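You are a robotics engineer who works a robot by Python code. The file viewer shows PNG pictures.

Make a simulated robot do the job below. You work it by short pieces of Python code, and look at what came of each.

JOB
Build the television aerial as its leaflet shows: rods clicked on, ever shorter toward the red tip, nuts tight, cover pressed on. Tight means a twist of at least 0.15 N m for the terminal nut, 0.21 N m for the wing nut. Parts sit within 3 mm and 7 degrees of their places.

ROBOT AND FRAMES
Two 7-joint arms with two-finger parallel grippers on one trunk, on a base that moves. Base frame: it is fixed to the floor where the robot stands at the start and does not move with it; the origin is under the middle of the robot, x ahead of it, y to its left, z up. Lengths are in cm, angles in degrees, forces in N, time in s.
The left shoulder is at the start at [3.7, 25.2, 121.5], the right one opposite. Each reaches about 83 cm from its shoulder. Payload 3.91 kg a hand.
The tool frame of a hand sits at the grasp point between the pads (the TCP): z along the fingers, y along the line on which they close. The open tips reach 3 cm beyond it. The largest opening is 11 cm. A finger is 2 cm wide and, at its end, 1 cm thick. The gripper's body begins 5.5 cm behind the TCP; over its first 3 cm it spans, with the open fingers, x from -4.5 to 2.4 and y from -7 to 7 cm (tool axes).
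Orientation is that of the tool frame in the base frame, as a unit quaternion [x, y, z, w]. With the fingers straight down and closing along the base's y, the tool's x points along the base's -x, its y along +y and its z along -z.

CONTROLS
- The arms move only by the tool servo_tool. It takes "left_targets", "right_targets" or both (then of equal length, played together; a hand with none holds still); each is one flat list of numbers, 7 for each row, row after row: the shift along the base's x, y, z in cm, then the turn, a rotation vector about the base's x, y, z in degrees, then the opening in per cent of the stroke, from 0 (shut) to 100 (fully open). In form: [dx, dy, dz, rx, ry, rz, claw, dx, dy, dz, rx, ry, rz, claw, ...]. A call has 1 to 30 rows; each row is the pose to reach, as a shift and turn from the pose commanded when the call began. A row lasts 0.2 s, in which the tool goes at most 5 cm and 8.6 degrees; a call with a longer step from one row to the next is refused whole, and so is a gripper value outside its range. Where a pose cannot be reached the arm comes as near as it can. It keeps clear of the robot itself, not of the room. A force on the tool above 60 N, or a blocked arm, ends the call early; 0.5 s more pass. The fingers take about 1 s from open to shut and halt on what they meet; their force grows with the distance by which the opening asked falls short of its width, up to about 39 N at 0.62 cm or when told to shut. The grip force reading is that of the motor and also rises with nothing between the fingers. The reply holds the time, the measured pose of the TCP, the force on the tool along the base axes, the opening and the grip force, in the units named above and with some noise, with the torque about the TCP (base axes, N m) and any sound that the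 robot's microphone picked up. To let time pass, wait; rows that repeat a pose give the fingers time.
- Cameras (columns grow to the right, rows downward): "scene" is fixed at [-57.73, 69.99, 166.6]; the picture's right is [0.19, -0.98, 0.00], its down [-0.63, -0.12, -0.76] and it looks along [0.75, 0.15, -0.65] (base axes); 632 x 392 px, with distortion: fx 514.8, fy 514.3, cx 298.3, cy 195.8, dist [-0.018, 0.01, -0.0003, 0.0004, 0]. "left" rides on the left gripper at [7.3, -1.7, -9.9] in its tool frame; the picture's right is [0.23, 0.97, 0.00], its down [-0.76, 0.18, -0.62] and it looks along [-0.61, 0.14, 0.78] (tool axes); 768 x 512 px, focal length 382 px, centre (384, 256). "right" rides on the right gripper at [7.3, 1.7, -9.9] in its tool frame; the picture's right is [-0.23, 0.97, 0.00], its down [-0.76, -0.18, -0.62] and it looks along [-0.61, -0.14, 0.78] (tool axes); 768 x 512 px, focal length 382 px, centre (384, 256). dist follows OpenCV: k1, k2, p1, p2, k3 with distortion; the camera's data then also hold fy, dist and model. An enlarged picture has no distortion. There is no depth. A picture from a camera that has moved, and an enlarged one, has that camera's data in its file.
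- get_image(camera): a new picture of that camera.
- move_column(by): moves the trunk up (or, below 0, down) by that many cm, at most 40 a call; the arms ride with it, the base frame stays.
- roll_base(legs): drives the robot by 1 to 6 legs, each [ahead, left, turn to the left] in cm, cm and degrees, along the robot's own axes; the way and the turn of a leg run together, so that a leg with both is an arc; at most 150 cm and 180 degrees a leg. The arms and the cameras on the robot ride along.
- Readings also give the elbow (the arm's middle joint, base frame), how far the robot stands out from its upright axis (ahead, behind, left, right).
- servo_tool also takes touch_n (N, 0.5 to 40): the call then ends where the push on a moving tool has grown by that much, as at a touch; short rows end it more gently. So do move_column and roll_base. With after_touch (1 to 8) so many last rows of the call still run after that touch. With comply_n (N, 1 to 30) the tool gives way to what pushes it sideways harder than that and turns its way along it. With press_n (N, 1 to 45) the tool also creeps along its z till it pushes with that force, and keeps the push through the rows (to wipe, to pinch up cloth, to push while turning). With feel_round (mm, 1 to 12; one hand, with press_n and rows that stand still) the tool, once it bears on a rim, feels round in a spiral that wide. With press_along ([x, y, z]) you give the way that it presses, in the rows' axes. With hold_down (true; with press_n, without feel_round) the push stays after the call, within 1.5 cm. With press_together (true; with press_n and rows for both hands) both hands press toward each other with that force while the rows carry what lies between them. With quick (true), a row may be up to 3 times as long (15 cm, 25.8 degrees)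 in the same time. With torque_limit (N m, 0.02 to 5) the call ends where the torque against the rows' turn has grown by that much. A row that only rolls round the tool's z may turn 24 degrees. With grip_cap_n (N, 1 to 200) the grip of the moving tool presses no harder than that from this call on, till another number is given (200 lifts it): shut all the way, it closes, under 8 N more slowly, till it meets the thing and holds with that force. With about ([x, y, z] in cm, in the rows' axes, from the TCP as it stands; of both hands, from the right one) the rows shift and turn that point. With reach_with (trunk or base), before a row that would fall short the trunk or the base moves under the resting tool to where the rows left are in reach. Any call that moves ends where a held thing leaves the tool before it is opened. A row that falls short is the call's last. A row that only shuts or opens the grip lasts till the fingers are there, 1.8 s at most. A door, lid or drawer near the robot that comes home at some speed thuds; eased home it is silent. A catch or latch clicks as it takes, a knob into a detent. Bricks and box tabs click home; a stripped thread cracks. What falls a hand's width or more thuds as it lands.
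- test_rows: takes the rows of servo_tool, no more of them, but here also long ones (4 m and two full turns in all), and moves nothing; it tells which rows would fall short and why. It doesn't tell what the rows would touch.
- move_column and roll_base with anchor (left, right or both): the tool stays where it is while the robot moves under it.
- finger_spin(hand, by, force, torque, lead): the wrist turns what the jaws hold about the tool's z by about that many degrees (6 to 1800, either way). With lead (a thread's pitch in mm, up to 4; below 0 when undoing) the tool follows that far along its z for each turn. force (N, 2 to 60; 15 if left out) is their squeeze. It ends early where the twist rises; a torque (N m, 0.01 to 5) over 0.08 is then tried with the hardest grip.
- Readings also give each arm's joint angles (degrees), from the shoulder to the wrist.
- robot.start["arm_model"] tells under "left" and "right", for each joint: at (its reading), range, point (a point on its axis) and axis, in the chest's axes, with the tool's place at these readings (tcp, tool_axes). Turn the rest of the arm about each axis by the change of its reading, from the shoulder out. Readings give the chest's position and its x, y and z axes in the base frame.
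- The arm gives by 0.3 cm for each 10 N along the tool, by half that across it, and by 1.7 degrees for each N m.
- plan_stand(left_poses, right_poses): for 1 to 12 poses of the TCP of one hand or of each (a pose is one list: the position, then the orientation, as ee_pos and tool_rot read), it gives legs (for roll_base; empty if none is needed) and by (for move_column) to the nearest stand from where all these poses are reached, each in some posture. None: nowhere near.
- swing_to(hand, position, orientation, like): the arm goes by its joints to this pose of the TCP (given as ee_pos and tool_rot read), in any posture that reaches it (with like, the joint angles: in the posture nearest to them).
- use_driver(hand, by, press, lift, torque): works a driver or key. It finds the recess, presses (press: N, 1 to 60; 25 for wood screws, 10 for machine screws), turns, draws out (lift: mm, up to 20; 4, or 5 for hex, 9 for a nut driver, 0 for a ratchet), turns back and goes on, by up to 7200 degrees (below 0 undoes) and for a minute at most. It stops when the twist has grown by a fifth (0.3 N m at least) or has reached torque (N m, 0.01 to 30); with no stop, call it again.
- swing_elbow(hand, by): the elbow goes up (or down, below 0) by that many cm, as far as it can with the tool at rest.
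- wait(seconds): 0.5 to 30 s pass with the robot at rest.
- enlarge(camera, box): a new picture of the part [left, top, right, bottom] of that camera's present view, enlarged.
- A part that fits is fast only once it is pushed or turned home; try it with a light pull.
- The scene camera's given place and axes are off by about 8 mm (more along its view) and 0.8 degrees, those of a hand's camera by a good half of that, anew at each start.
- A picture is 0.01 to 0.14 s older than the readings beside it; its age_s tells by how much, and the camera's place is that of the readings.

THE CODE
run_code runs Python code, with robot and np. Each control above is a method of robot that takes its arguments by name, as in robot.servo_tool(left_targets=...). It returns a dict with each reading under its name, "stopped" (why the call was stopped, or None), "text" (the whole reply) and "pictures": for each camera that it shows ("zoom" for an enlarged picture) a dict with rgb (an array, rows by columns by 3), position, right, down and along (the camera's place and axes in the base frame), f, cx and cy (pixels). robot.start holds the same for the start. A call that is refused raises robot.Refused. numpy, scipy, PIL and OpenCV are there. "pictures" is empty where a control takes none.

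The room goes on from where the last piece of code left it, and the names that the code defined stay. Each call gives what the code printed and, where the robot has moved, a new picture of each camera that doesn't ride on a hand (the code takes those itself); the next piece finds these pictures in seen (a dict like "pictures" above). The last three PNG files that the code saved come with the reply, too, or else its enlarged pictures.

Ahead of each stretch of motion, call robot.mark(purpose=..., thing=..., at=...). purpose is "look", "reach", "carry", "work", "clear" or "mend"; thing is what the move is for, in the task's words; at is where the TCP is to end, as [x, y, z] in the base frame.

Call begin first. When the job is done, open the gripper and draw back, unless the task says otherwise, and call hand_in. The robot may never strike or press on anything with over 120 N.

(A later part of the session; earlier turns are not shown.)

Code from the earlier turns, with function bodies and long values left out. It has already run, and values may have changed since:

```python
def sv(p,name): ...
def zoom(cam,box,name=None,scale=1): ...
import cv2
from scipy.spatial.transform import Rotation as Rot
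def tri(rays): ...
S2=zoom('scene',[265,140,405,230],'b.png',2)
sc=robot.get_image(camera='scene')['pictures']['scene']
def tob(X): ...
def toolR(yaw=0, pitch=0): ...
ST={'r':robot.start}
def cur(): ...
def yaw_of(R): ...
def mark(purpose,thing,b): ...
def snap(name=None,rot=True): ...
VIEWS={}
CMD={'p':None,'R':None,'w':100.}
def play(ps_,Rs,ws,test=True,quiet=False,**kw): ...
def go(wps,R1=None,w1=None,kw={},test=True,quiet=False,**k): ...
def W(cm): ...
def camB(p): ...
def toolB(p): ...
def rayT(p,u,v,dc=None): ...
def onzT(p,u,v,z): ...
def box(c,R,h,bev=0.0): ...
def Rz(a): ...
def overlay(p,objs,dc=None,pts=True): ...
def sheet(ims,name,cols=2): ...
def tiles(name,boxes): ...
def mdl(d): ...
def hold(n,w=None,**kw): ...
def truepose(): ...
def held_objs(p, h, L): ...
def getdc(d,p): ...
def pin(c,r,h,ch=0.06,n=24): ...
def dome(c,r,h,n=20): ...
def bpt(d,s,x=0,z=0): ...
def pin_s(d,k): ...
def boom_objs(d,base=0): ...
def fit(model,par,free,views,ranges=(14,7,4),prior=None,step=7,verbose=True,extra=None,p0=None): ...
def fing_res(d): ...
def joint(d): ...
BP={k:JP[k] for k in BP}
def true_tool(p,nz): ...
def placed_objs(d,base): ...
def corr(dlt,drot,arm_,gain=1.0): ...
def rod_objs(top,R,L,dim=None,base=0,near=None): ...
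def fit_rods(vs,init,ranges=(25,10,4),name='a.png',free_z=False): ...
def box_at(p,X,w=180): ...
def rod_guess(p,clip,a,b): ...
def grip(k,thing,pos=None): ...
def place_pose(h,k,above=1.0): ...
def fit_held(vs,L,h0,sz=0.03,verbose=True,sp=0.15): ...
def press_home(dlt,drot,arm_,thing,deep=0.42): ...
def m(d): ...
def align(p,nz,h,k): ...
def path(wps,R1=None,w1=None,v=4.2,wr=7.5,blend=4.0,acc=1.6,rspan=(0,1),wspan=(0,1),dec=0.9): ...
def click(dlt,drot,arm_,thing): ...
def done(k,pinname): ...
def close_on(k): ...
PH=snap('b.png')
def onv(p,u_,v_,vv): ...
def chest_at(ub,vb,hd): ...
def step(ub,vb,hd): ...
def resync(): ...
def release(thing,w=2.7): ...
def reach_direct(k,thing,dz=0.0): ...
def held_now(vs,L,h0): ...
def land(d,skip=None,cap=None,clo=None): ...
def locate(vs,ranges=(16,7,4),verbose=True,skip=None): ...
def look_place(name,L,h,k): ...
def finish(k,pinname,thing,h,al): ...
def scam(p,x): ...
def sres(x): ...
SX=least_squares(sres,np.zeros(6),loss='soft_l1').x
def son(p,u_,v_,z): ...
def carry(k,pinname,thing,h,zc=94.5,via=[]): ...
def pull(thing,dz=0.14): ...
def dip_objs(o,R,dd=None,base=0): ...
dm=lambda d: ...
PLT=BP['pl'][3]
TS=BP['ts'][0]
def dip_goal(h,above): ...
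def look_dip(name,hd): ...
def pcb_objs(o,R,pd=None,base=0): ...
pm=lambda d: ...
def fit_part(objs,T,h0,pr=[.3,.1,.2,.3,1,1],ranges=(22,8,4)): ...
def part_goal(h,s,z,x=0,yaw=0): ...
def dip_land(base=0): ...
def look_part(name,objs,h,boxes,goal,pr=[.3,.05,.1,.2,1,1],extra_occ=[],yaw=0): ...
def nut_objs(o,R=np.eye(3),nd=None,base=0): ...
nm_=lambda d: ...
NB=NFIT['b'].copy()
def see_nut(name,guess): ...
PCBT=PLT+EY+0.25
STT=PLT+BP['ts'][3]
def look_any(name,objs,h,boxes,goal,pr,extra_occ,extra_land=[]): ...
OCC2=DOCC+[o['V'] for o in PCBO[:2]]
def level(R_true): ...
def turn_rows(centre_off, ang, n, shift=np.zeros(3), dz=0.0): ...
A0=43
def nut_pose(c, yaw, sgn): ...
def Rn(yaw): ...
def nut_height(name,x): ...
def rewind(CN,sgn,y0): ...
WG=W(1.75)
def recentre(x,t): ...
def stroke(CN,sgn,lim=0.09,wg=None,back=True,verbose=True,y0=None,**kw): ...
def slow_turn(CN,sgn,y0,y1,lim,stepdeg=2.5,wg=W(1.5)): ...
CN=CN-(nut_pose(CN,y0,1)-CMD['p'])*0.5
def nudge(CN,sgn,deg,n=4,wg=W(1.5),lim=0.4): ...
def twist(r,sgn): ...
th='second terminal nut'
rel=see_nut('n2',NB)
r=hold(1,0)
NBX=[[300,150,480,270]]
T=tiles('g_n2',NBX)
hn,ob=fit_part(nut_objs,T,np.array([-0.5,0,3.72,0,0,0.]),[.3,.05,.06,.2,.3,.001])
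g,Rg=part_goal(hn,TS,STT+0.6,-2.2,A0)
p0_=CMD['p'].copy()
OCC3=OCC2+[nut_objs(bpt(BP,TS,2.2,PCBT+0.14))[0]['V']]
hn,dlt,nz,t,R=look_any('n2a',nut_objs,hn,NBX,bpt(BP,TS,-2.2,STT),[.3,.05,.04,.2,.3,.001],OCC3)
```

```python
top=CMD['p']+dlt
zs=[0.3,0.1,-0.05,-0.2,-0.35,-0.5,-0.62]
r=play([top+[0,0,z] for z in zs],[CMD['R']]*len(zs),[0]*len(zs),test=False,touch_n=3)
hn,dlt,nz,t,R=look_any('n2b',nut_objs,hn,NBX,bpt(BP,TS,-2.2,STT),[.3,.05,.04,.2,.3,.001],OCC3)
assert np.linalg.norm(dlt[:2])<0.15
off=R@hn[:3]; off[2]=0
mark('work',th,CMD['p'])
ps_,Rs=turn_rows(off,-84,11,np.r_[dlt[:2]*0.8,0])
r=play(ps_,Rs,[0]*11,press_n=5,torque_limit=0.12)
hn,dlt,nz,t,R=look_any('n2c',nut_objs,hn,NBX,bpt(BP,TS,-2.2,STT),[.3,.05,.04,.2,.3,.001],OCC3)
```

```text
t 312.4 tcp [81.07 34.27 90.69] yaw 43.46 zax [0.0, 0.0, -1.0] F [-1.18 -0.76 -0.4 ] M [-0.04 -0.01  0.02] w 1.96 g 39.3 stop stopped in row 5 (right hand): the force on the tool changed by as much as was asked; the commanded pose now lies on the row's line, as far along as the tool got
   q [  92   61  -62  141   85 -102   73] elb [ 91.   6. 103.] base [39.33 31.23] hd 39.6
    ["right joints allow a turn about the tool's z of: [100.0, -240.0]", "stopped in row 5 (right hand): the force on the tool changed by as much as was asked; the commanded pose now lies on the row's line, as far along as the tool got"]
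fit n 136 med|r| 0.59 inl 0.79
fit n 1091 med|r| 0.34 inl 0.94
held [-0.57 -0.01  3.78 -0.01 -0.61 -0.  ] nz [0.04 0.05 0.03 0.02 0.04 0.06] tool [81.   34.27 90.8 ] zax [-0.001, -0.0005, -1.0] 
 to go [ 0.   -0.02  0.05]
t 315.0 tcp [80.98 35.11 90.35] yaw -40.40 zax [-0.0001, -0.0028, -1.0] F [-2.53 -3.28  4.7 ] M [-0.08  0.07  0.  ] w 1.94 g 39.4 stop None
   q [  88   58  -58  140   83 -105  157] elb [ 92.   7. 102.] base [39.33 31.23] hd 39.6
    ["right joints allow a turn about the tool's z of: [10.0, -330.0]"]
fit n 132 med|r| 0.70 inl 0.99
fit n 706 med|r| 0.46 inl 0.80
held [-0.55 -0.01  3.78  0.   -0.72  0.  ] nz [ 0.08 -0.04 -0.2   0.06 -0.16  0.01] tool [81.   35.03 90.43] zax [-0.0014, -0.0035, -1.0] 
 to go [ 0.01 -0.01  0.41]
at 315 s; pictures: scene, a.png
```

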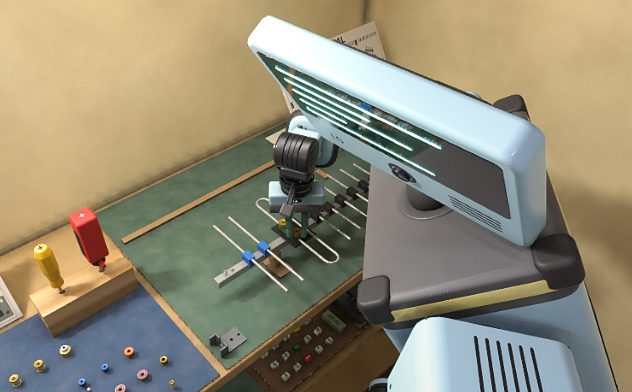

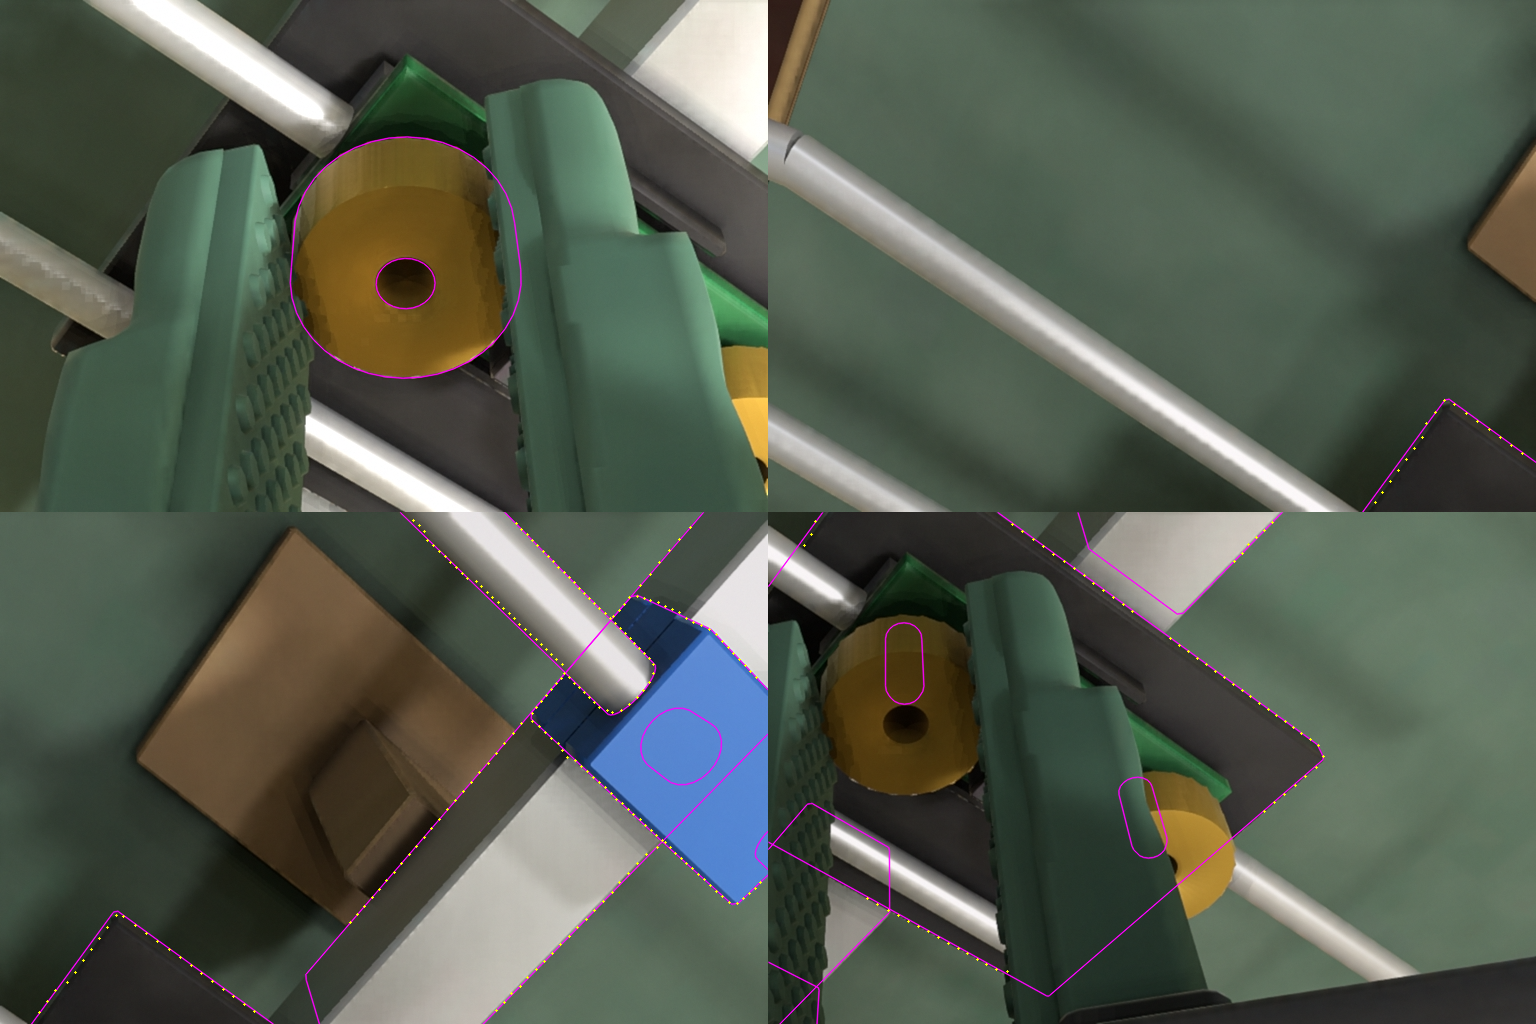

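```python
F=tob(ST['r']['right_ft_force']); ERR0=CMD['p']-t
CMD['p']=CMD['p']-F*np.array([0.015,0.015,0.03])
CN=bpt(BP,TS,-2.2,PCBT+0.7+3.12)+ERR0; TILT=np.zeros(3)
rewind(CN,-1,yaw_of(CMD['R'])-BP['o'][3])
OCC2_=OCC2; OCC2=OCC3; NH=[0.5]
z1,rel,t,R=nut_height('n2d',-2.2)
def recentre(x,t): return bpt(BP,TS,x,PCBT+0.7+3.12)+(CMD['p']-t)
NEXT=[recentre(-2.2,t)]; print(NEXT[0]-CN)
CN2=NEXT[0]; NEXT[0]=None
CN=CN+(CN2-CN)*0.7
for i in range(7):
    r=stroke(CN,-1)
    if r['stopped']: break
z1,rel,t,R=nut_height('n2e',-2.2)
```

```text
nut above board [-0.    0.    0.42] stud foot in tool [-0.55  0.02  3.8 ] yaw 43.8
[-0.01  0.05  0.02]
t 319.5 yaw -42.5 F [-1.22 -2.54  0.  ] M [0.03 0.04 0.01] w 1.98 g 14.2 None []
t 323.3 yaw -42.5 F [-0.78 -2.46  0.4 ] M [ 0.01 -0.03 -0.01] w 2.0 g 16.3 None []
t 327.0 yaw -42.2 F [-0.92 -1.94 -0.5 ] M [-0.05  0.04  0.  ] w 1.98 g 16.6 None []
t 330.5 yaw -42.1 F [-1.2 -1.9  0.1] M [-0.01 -0.01 -0.01] w 2.0 g 14.2 None []
t 334.2 yaw -42.5 F [ 1.15 -3.02  0.3 ] M [-0.02 -0.05 -0.02] w 1.98 g 16.6 None []
t 337.9 yaw -42.5 F [-1.38 -1.66  0.7 ] M [ 0.02 -0.03  0.03] w 1.96 g 16.2 None []
t 341.6 yaw -42.5 F [-1.16 -2.12 -0.7 ] M [0.02 0.   0.03] w 1.99 g 16.7 None []
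nut above board [-0.    0.    0.28] stud foot in tool [-0.54 -0.02  3.82] yaw 43.8
at 343 s; pictures: scene, a.png
```

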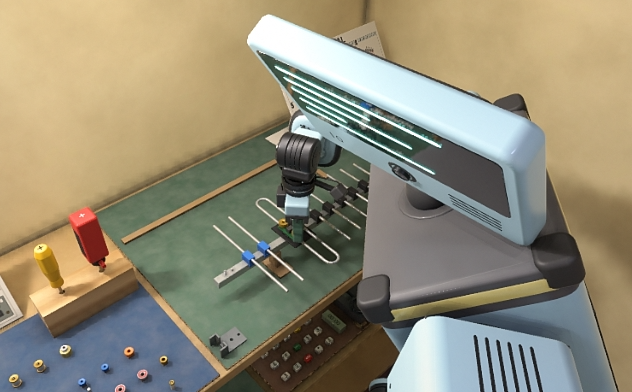

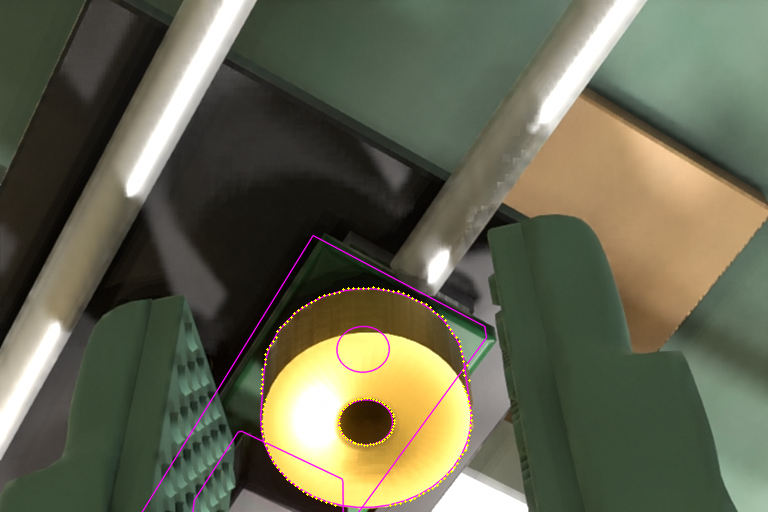

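```python
for i in range(5):
    r=stroke(CN,-1)
    if r['stopped']: break
if not r['stopped']:
    for i in range(5):
        r=slow_turn(CN,-1,A0,-A0,0.1,8.0,wg=WG)
        if r['stopped']: break
        rewind(CN,-1,-A0)
z1,rel,t,R=nut_height('n2f',-2.2)
```

```text
t 345.5 yaw -42.6 F [ 2.06 -2.08  0.2 ] M [-0.15  0.02 -0.01] w 1.98 g 16.6 None []
t 349.2 yaw -42.5 F [-1.14 -0.48 -0.1 ] M [ 0.03 -0.04  0.  ] w 2.0 g 16.7 None []
t 352.9 yaw -42.4 F [-0.82 -1.24  0.8 ] M [-0.02 -0.   -0.02] w 1.97 g 16.7 None []
t 356.5 yaw -42.4 F [-0.74 -0.68  0.3 ] M [-0.03  0.04  0.03] w 1.98 g 16.3 None []
t 360.1 yaw -42.2 F [-1.3 -1.1 -0.2] M [-0.04 -0.03 -0.01] w 1.97 g 16.1 None []
t 365.0 yaw -42.2 F [-1.6 -2.2  0.4] M [0.02 0.   0.05] w 2.0 g 16.6 None []
t 369.9 yaw -42.6 F [-0.82 -2.74 -0.7 ] M [ 0.01 -0.03  0.02] w 1.99 g 16.2 None []
t 375.0 yaw -42.5 F [-1.12 -1.84 -0.2 ] M [ 0.03 -0.01 -0.03] w 1.98 g 16.8 None []
t 378.6 yaw 24.3 F [-0.5  0.5  0.2] M [ 0.06 -0.   -0.07] w 1.96 g 13.1 stopped in row 4 (right hand): the torque grew by the amount asked; the commanded pose is now the measured one []
nut above board [-0.   -0.    0.13] stud foot in tool [-0.58 -0.02  3.78] yaw 24.3
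at 379 s; pictures: scene, a.png
```

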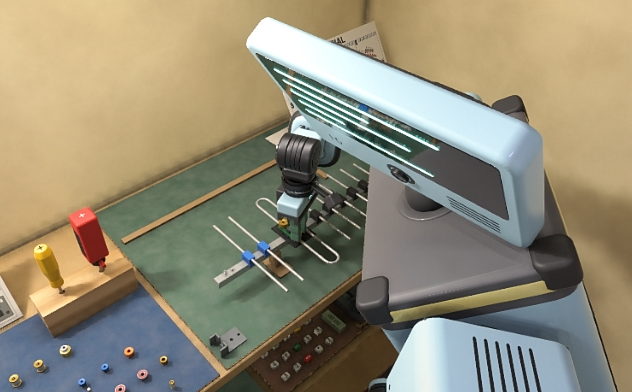

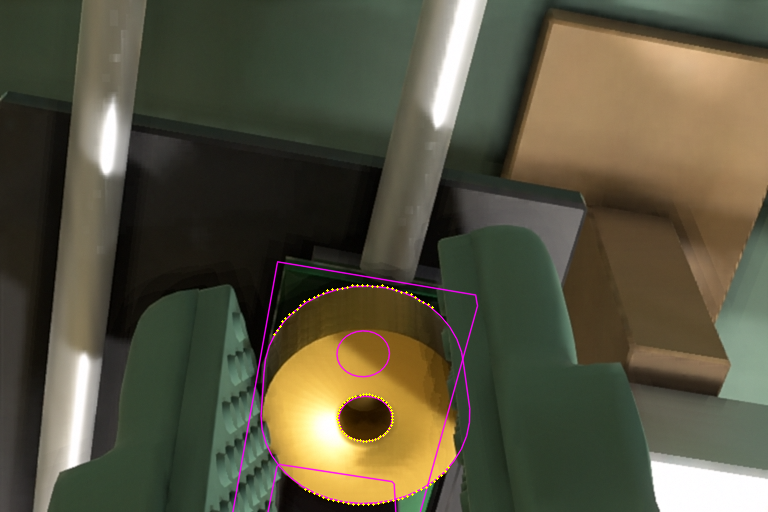

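```python
def nudge(sgn,deg,n=4,wg=W(1.5),lim=0.4,ox=0.55):
    y0=yaw_of(CMD['R']); c=CMD['p']-Rz(y0)@np.array([sgn*ox,0,0])
    ps_,Rs=turn_rows(c-CMD['p'],-deg,n); ps_+=[ps_[-1]]*2; Rs+=[Rs[-1]]*2
    if abs(wg-CMD['w'])>0.1: ps_=[CMD['p']]+ps_; Rs=[CMD['R']]+Rs
    r=play(ps_,Rs,[wg]*len(ps_),test=False,quiet=True,torque_limit=lim)
    F=tob(r['right_ft_force']); M=tob(r['right_moment']); ax=(c-CMD['p'])/100; tw=(M-np.cross(ax,F))[2]
    print('t %.1f yaw %.1f'%(r['time_s'],yaw_of(cur()[1])),'F',F,'M',M,'twist %.3f'%tw,'g',r['right_grip_force'],r['stopped'],[l for l in r['text'].split('\n') if 'heard' in l])
    return r,tw
r,tw=nudge(-1,11,n=4)
for i in range(6):
    if tw>0.235 or r['stopped']: break
    r,tw=nudge(-1,float(np.clip((0.27-tw)/0.022,2,6)),n=3)
```

```text
t 380.8 yaw 13.6 F [-0.86 -0.02 -0.6 ] M [-0.04 -0.05  0.11] twist 0.109 g 22.8 None []
t 381.8 yaw 7.8 F [-1.76  0.68  0.8 ] M [-0.06 -0.06  0.16] twist 0.155 g 23.7 None []
t 382.9 yaw 2.7 F [-0.48  0.14  1.1 ] M [-0.05  0.01  0.24] twist 0.239 g 23.9 None []
at 383 s; pictures: scene
```

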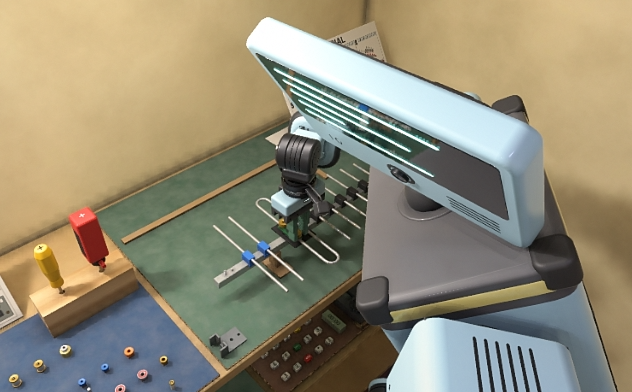

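```python
cs=[son(S2,a_/2,b_/2,81.45) for a_,b_ in((309,264),(391,216),(231,108),(150,152))]; print(np.round(cs,2), son(S2,309/2,321/2,78.5))
CO=np.mean(cs,0); e_=(cs[2]+cs[3]-cs[0]-cs[1]); CY=np.degrees(np.arctan2(e_[1],e_[0])); print(CO,CY)
release(th,3.1); resync()
th='orange cover'; p0_=CMD['p'].copy()
mark('reach',th,[CO[0],CO[1],83.1])
go([p0_+[0,0,3.5],[CO[0]-1,CO[1]+0.5,93],[CO[0],CO[1],86.8]],toolR(CY),W(5.2),v=4.2,wspan=(0.25,0.7))
P9=snap('b.png')
CD=np.array([3.95,1.8,2.95])
def cov_objs(o,R,cd=None,base=0):
    hl,hw,H=CD if cd is None else cd
    return [dict(V=box(o+R@np.array([0,0,H/2]),R,[hl,hw,H/2],0.04),step=7)]
T=tiles('v9',[[270,30,510,190],[280,150,520,310]])
vs=T+[VIEWS['g_H'][3]]
for p in vs: p['occ']=[]
cm=lambda d:cov_objs(d['x'][:3],Rz(d['x'][3]),d['cd'])
d=fit(cm,{'x':[CO[0],CO[1],78.52,CY],'cd':CD,'nz_g_H':np.zeros(6)},['x','cd','nz_g_H'],vs,ranges=(25,10,4),prior={'x':[.4,.4,.06,3],'cd':[.2,.2,.2],'nz_g_H':[.08]*6}); print({k:np.round(v,3).tolist() for k,v in d.items()},toolB(T[0])[0])
sheet([overlay(p,cm(d),getdc(d,p)) for p in vs]+[cv2.resize(np.asarray(zoom('scene',[272,212,314,240])['rgb']).astype(np.uint8),(768,512))],'a.png')
```

```text
[[103.6   14.59  81.45]
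 [103.75  10.98  81.45]
 [111.55  10.95  81.45]
 [111.43  14.51  81.45]] [104.24  14.01  78.5 ]
[107.58  12.76  81.45] -0.4252336983700757
sync [80.88 34.66 89.93] [81.   34.63 89.85] 2.13
t 386.5 tcp [107.5   12.67  86.84] yaw -0.46 zax [-0.0036, -0.0027, -1.0] F [ 0.06 -0.08 -0.5 ] M [-0.05 -0.02 -0.02] w 5.19 g 0.1 stop None
   q [ 75  90 -54  96  89 -82  47] elb [ 85.  -7. 110.] base [39.33 31.23] hd 39.6
    ["right joints allow a turn about the tool's z of: [120.0, -220.0]"]
fit n 359 med|r| 0.16 inl 0.92
{'x': [108.236, 12.28, 78.508, -0.826], 'cd': [3.997, 1.812, 2.499], 'nz_g_H': [-0.048, 0.0, -0.008, -0.162, -0.082, 0.023]} [107.56  12.69  86.9 ]
at 387 s; pictures: scene, b.png, a.png
```

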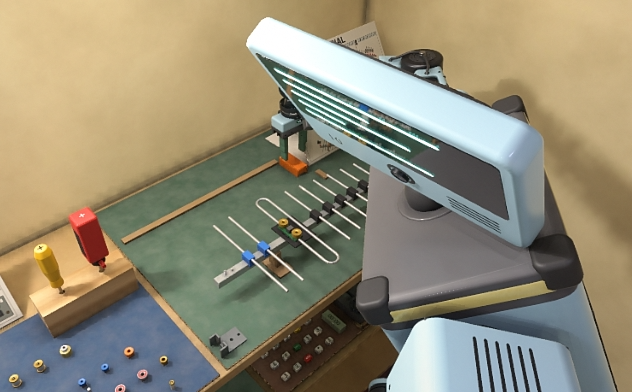

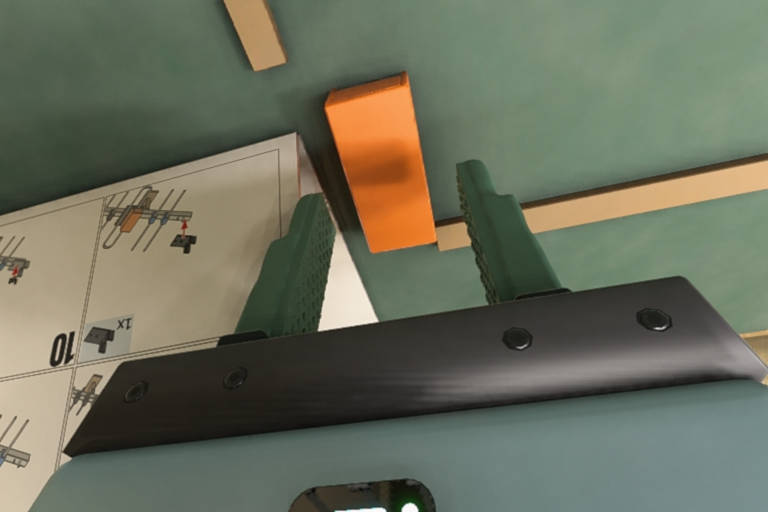

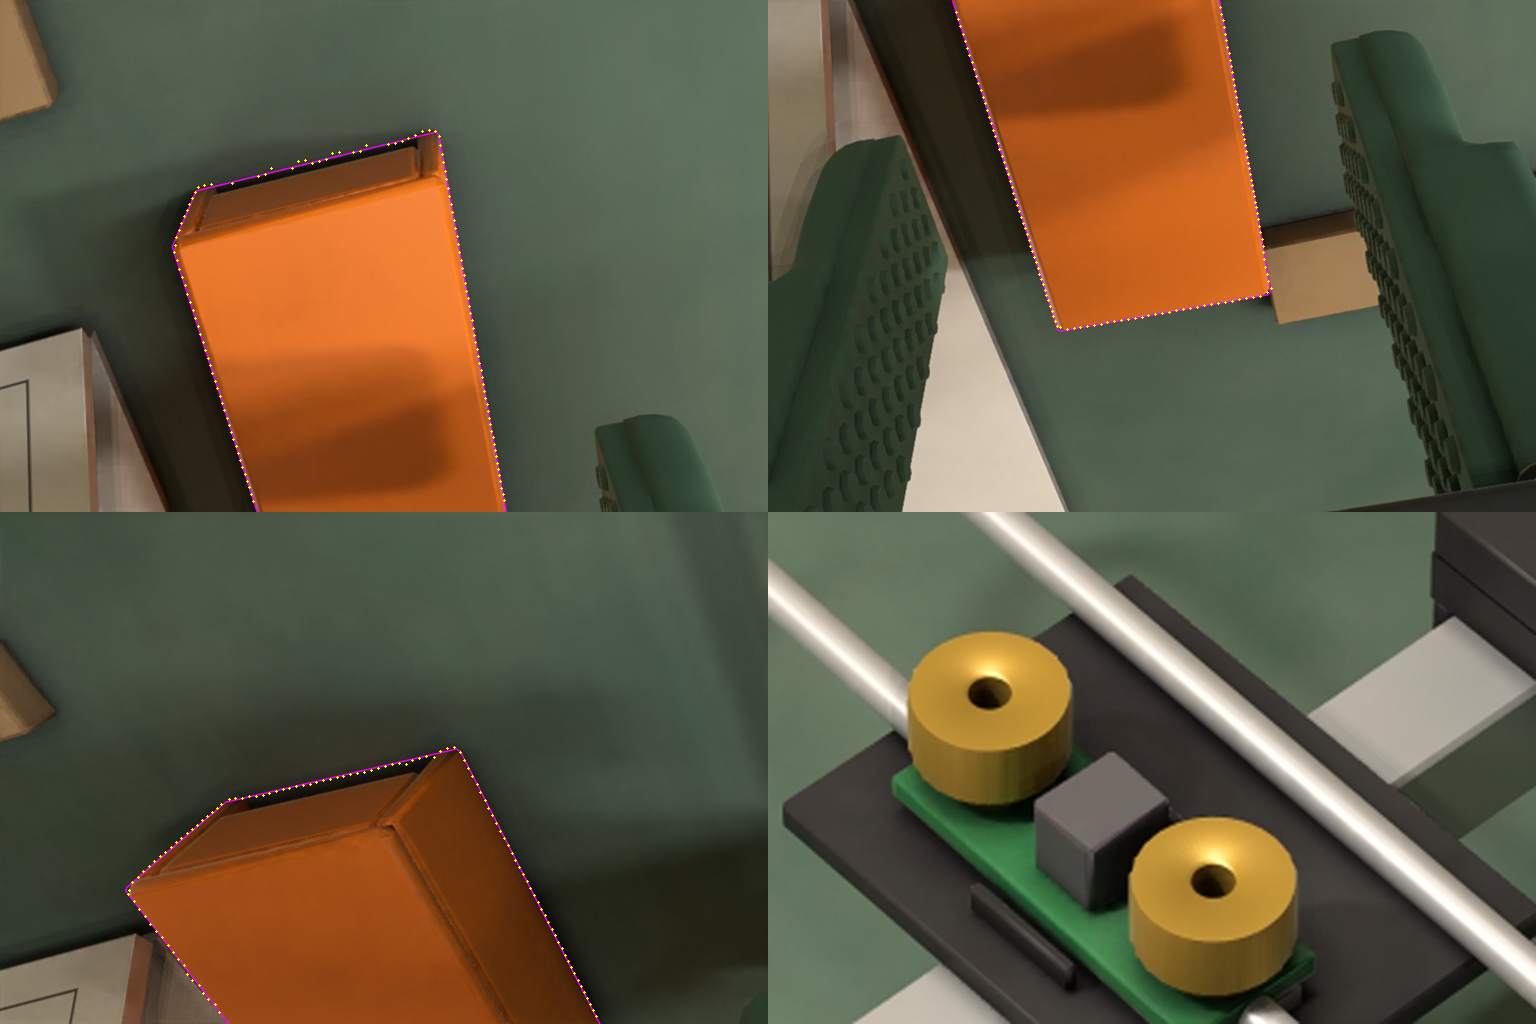

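```python
Sg=zoom('scene',[255,100,335,180],'a.png',2)
T=tiles('v9',[[220,110,370,210],[0,130,330,350]])
sheet([np.asarray(T[0]['rgb']).astype(np.uint8),np.asarray(T[1]['rgb']).astype(np.uint8)],'b.png')
print('corner',onzT(P9,296,133,78.75),onzT(PH,109,208,78.75))
print('TL',tri([ (lambda c,Rc:(c,(lambda d:d/np.linalg.norm(d))(Rc@np.array([(145-211.4)/1288.3,(119-453.9)/1288.3,1]))))(*scam(sc,SX)), (np.array([0,8.1,0.]),np.array([1,0,0.]))])[0])
c,Rc=scam(sc,SX); dd=Rc@np.array([(145-211.4)/1288.3,(119-453.9)/1288.3,1])
for vv in(7.8,8.1,8.4): print(c+dd*(vv-c[1])/dd[1])
for p,uv in((PH,(72,440)),(PH,(98,290)),(P9,(299,195))):
    o,dd=rayT(p,*uv); 
    # meet the plane through the bottom edge leaning 30 degrees
    n=np.array([np.cos(np.radians(30)),0,-np.sin(np.radians(30))]); print(o+dd*((np.array([105.6,8,78.7])-o)@n)/(dd@n))
```

```text
corner [105.69   8.25  78.75] [105.54   8.2   78.75]
TL [184.65 -17.14  32.74]
[121.86   7.8  104.18]
[121.48   8.1  104.41]
[121.11   8.4  104.64]
[110.14   8.27  86.57]
[107.45   8.27  81.9 ]
[107.45   8.33  81.91]
at 387 s; pictures: a.png, b.png
```

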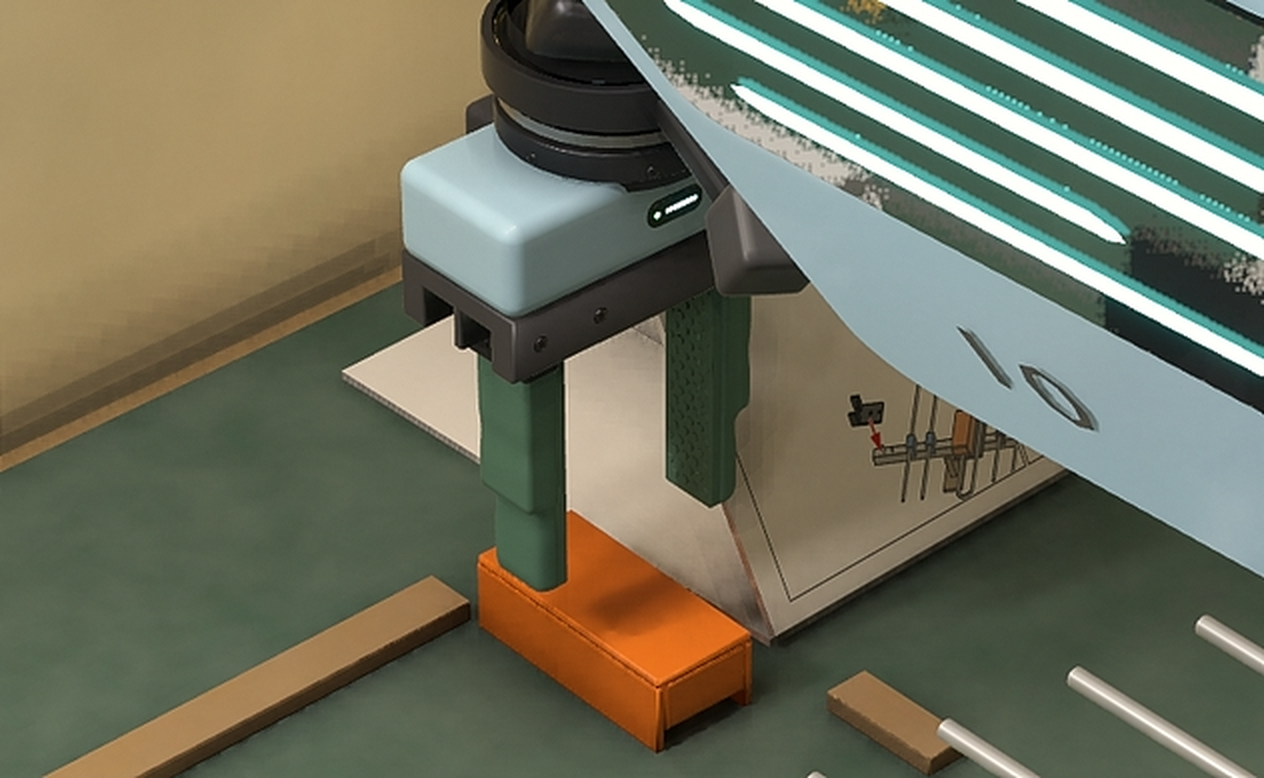

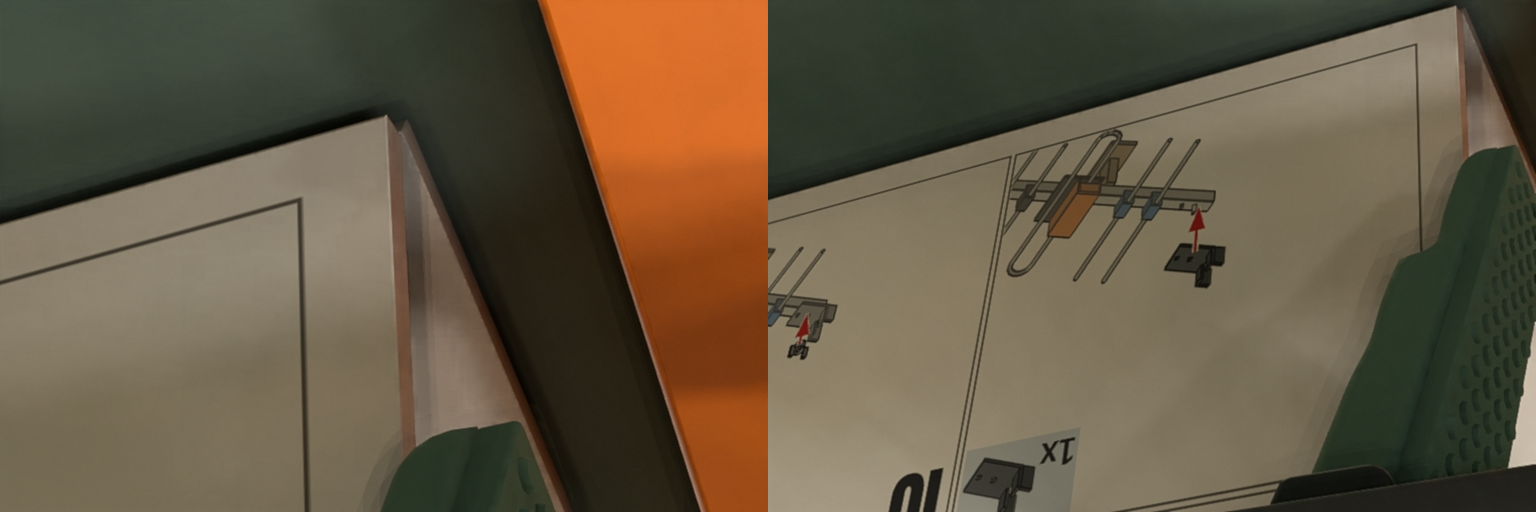

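```python
CD=d['cd'].copy(); CX=d['x'].copy(); t,R=toolB(VIEWS['v9'][0])
gc=CX[:3]+Rz(CX[3])@np.array([-2.05,0.03,1.48+3.12]); gcmd=CMD['p']+gc-t; print(gc,gcmd)
mark('reach',th,gcmd)
ps_,Rs,ws=path([[gcmd[0],gcmd[1],85.3],gcmd],toolR(CX[3]),W(4.4),v=1.3,acc=0.7,dec=0.5,blend=1.0,wspan=(0,0.35))
r=play(ps_,Rs,ws,touch_n=4)
assert not r['stopped']
r=hold(1,0); assert 3.3<r['right_width']<3.8
CBX=[[270,130,510,290],[260,50,500,210]]
T=tiles('g_cov',CBX); hc,ob=fit_part(cov_objs,T,np.array([-2.05,0,4.6,0,0,0.]),[.3,.05,.1,.2,.5,1]); print(hc)
sheet([overlay(p,ob) for p in T],'b.png')
```

```text
[106.19  12.34  83.11] [106.21  12.41  83.01]
t 388.8 tcp [106.19  12.45  83.01] yaw -0.98 zax [-0.0045, -0.0044, -1.0] F [ 0.16 -0.38  0.3 ] M [0.02 0.   0.  ] w 4.39 g 0.1 stop None
   q [ 71  91 -57  98  88 -75  49] elb [ 84.  -8. 110.] base [39.33 31.23] hd 39.6
    ["right joints allow a turn about the tool's z of: [120.0, -220.0]"]
t 389.3 tcp [106.19  12.45  83.06] yaw -0.98 zax [-0.0045, -0.0044, -1.0] F [0.3 0.6 0.2] M [-0.02 -0.01  0.01] w 3.53 g 39.7 stop None
   q [ 71  91 -57  98  88 -75  49] elb [ 84.  -8. 110.] base [39.33 31.23] hd 39.6
    ['right_mean force: [-0.29, -0.11, -0.17]', "right joints allow a turn about the tool's z of: [120.0, -220.0]"]
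fit n 152 med|r| 0.11 inl 0.86
[-2.21 -0.01  4.54 -0.08 -0.07  0.15]
at 389 s; pictures: scene, b.png
```

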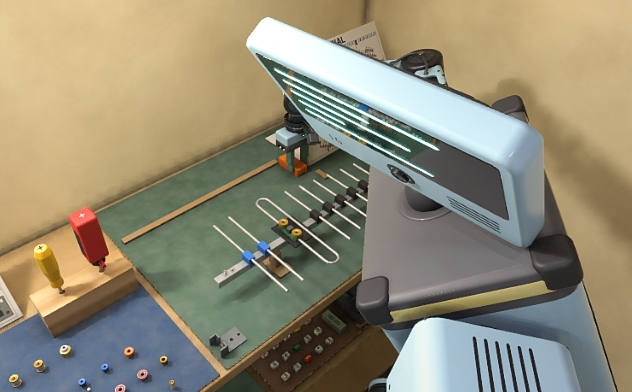

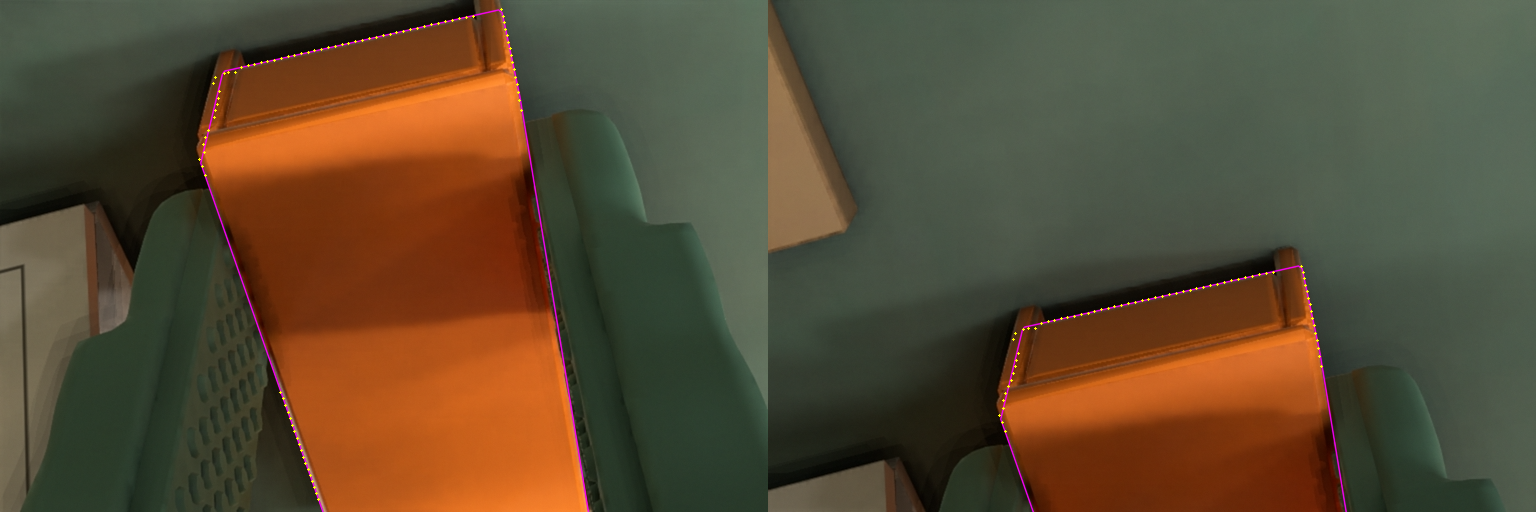

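```python
CD=np.array([4.0,1.81,2.5,0.75,0.22])
def cov_objs(o,R,cd=None,base=0):
    hl,hw,H,zb,tw=CD if cd is None else cd
    out=[dict(V=box(o+R@np.array([0,0,(H+zb)/2]),R,[hl,hw,(H-zb)/2],0.04),step=6,occ=[base+1,base+2][:0],keep=lambda X:(np.abs((X-o)@R[:,1])<hw-0.45)|(((X-o)@R[:,2])>H-0.2))]
    for s in(-1,1): out.append(dict(V=box(o+R@np.array([0,s*(hw-tw/2),H/2-0.1]),R,[hl,tw/2,H/2-0.1],0.03),step=3,occ=[base]))
    return out
vs=VIEWS['v9'][:2]+[VIEWS['g_H'][3]]+VIEWS['g_cov']
P_={'x':CX,'cd':CD,'nz_g_H':d['nz_g_H'],'nz_g_cov':np.zeros(6)}
d=fit(cm,P_,list(P_),vs,ranges=(12,6,4),prior={'x':[.2,.2,.06,1],'cd':[.05,.05,.1,.3,.1],'nz_g_H':[.08]*6,'nz_g_cov':[.06,.06,.06,.15,.1,.1]}); print({k:np.round(v,3).tolist() for k,v in d.items()})
CD=d['cd'].copy(); t,R=true_tool(VIEWS['g_cov'][0],d['nz_g_cov']); h0=np.r_[R.T@(d['x'][:3]-t),0,0,0]; print(h0)
hc,ob=fit_part(cov_objs,VIEWS['g_cov'],h0,[.1,.05,.04,.15,.2,1],ranges=(8,4)); print(hc)
sheet([overlay(p,ob) for p in VIEWS['g_cov']],'b.png')
g,Rg=part_goal(hc,TS,PLT+2.6); p0_=CMD['p'].copy()
mark('carry',th,g-[0,0,2.6])
go([[p0_[0]-1.5,p0_[1]+0.5,95],[g[0],g[1],95.5],g],Rg,v=4.0,acc=1.1,dec=0.8,blend=4,rspan=(0.2,0.9))
OCC4=OCC3+[nut_objs(bpt(BP,TS,-2.2,PCBT+0.14))[0]['V']]
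hc,al=look_part('cova',cov_objs,hc,CBX,bpt(BP,TS,0,PLT),[.1,.05,.04,.15,.3,1],OCC4)
zoom('scene',[268,205,320,245],'c.png',1.5)
```

```text
fit n 607 med|r| 0.20 inl 0.90
{'x': [108.193, 12.279, 78.509, -0.869], 'cd': [3.996, 1.796, 2.556, 0.633, 0.3], 'nz_g_H': [-0.073, -0.037, 0.052, -0.135, -0.066, -0.021], 'nz_g_cov': [0.004, 0.01, -0.033, -0.099, -0.18, 0.071]}
[-1.96 -0.    4.54  0.    0.    0.  ]
fit n 174 med|r| 0.14 inl 0.93
[-1.96 -0.02  4.54  0.   -0.07  0.2 ]
t 392.7 tcp [81.67 34.72 92.74] yaw 0.97 zax [-0.0018, 0.0053, -1.0] F [0.6 0.2 0.2] M [ 0.01 -0.   -0.01] w 3.53 g 38.8 stop None
   q [  98   61  -63  140   89 -103  115] elb [ 92.   6. 105.] base [39.33 31.23] hd 39.6
    ["right joints allow a turn about the tool's z of: [50.0, -280.0]"]
fit n 173 med|r| 0.19 inl 0.97
fit n 1618 med|r| 0.37 inl 0.90
held [-1.96 -0.01  4.57  0.03 -0.01  0.17] nz [ 0.09 -0.03 -0.    0.06 -0.02  0.05] 
 to go [ 0.09  0.   -2.67] rot [-0.15 -0.22 -0.17]
at 393 s; pictures: scene, b.png, a.png, c.png
```

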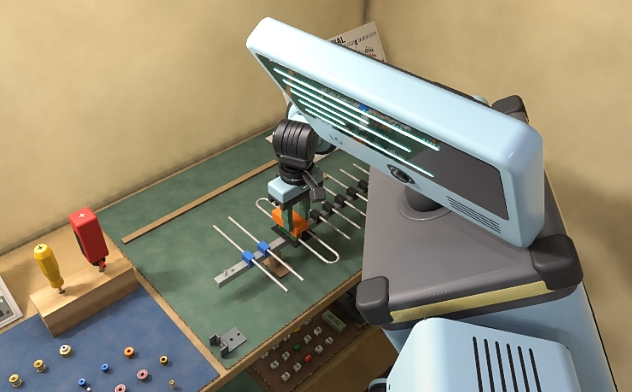

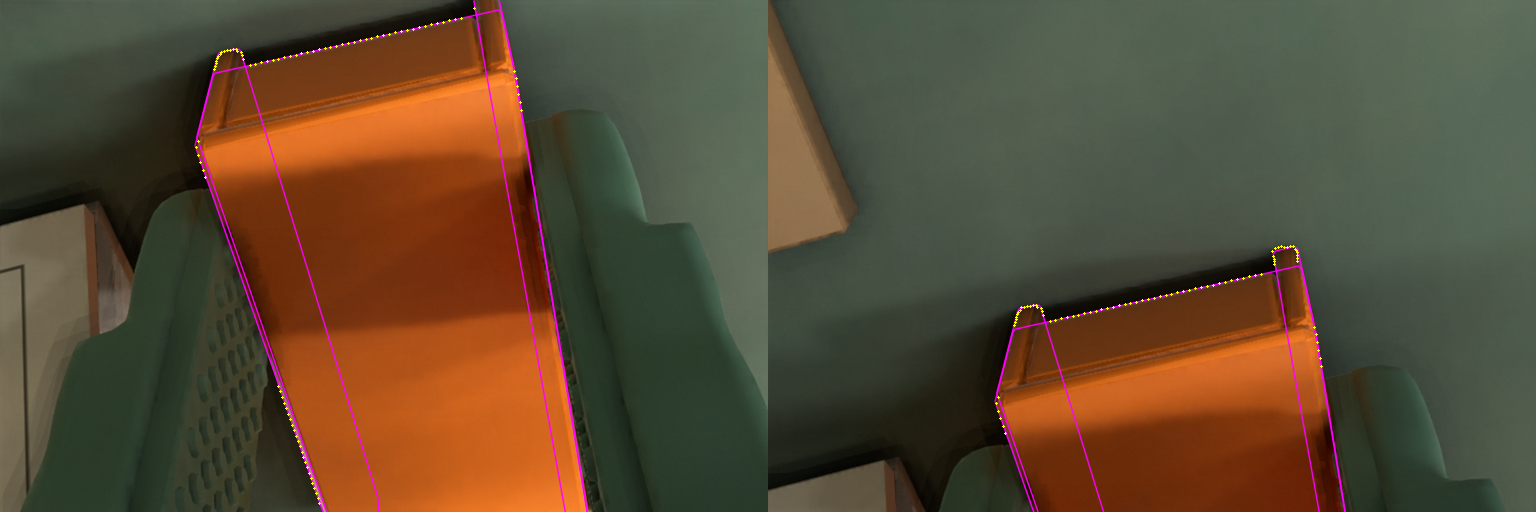

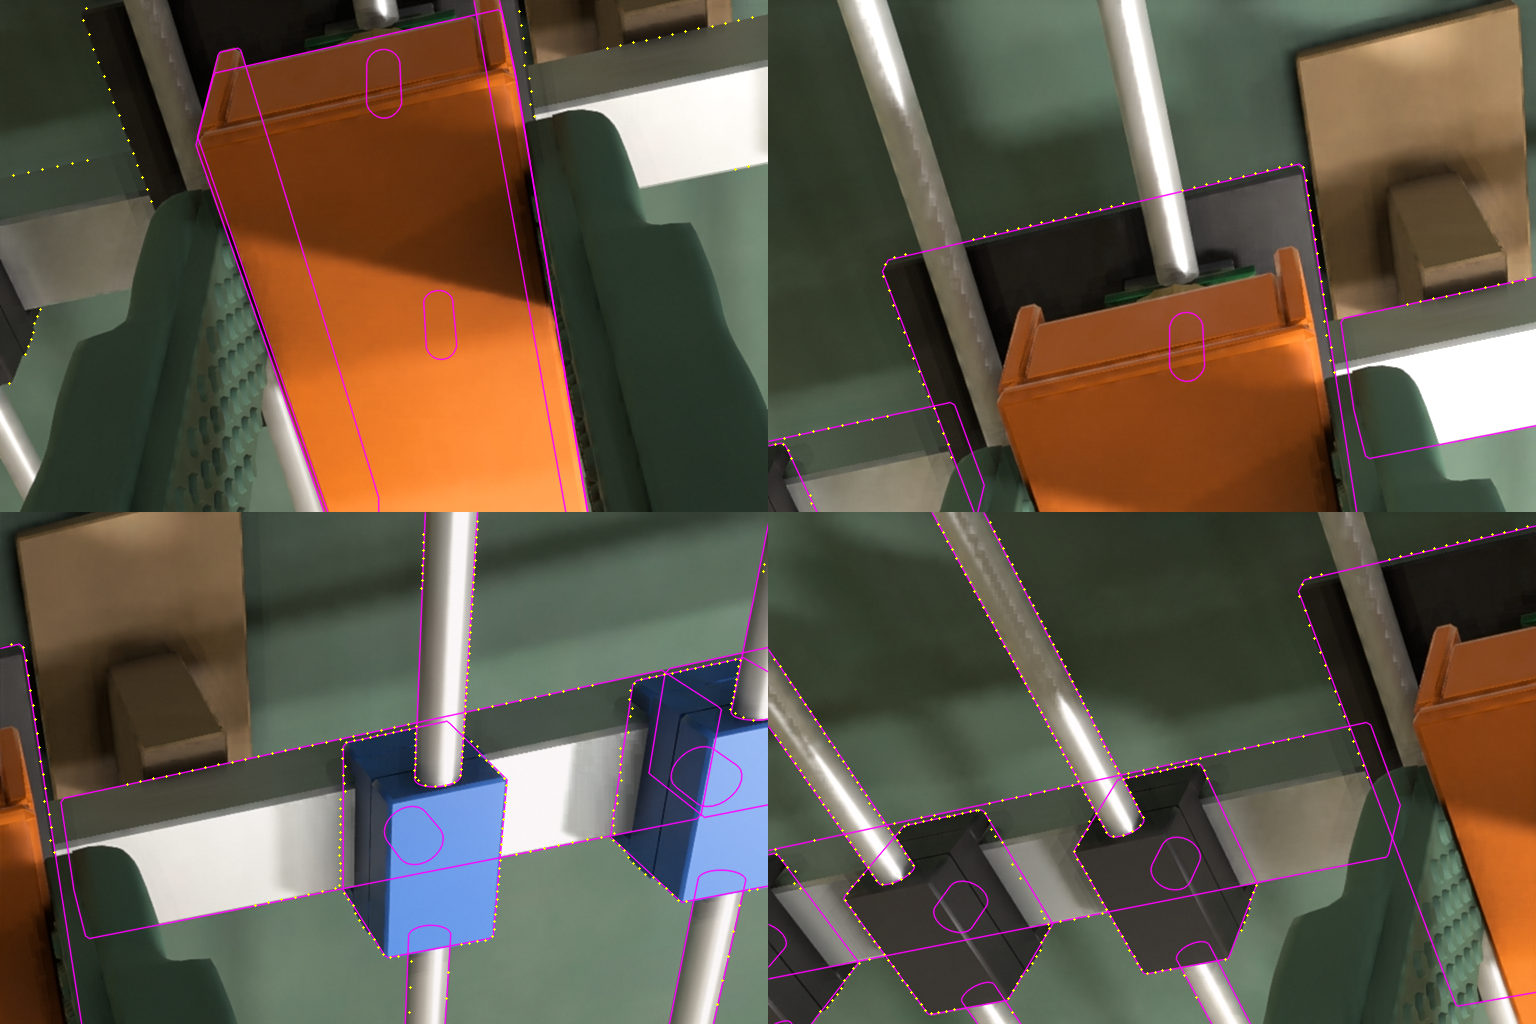

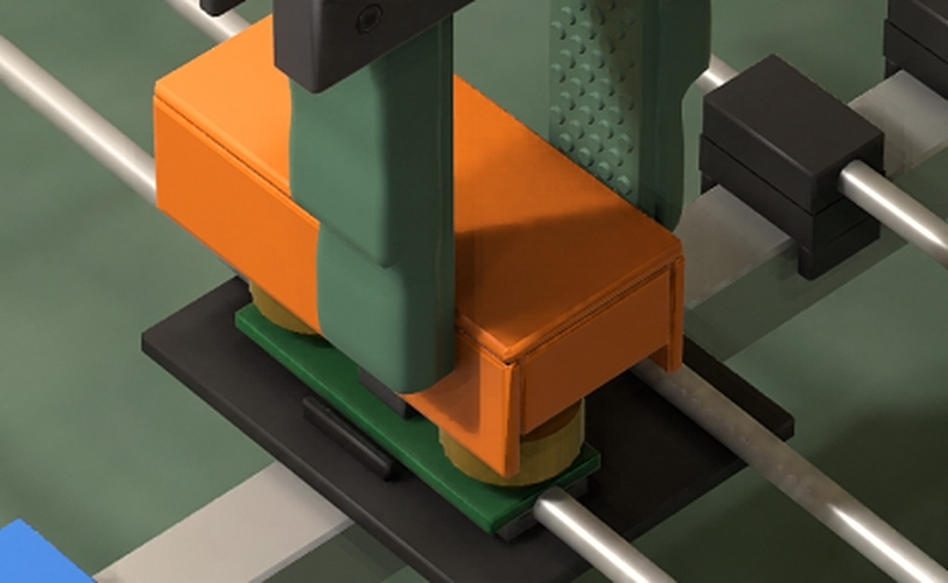

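```python
import inspect
dlt,drot,arm_=al
Rn=Rot.from_rotvec(drot,degrees=True).as_matrix()
seatC=CMD['p']+dlt+[-0.03,0,0.1]+arm_-Rn@arm_
print('seat tcp',seatC)
mark('carry',th,seatC)
p0=CMD['p'].copy(); R1=Rn@CMD['R']
zs=[2.1,1.7,1.3,1.0,0.75,0.55]
ps_=[seatC+[0,0,z] for z in zs]
r=play(ps_,[R1]*len(ps_),[0]*len(ps_),touch_n=4)
hc2,al2=look_part('covb',cov_objs,hc,CBX,bpt(BP,TS,0,PLT),[.1,.05,.04,.15,.3,1],OCC4)
```

```text
seat tcp [81.7  34.67 90.17]
t 394.3 tcp [81.74 34.71 90.76] yaw 0.97 zax [0.0054, -0.0026, -1.0] F [0.2 0.4 0.4] M [ 0.03 -0.   -0.01] w 3.53 g 38.8 stop None
   q [  95   61  -65  140   85 -101  114] elb [ 92.   6. 104.] base [39.33 31.23] hd 39.6
    ["right joints allow a turn about the tool's z of: [50.0, -280.0]"]
fit n 177 med|r| 0.21 inl 0.97
fit n 1476 med|r| 0.34 inl 0.93
held [-1.95 -0.02  4.56 -0.02  0.06  0.24] nz [ 0.13  0.02 -0.04  0.08  0.03  0.04] 
 to go [-0.    0.08 -0.63] rot [ 0.13  0.04 -0.13]
at 394 s; pictures: scene, a.png
```

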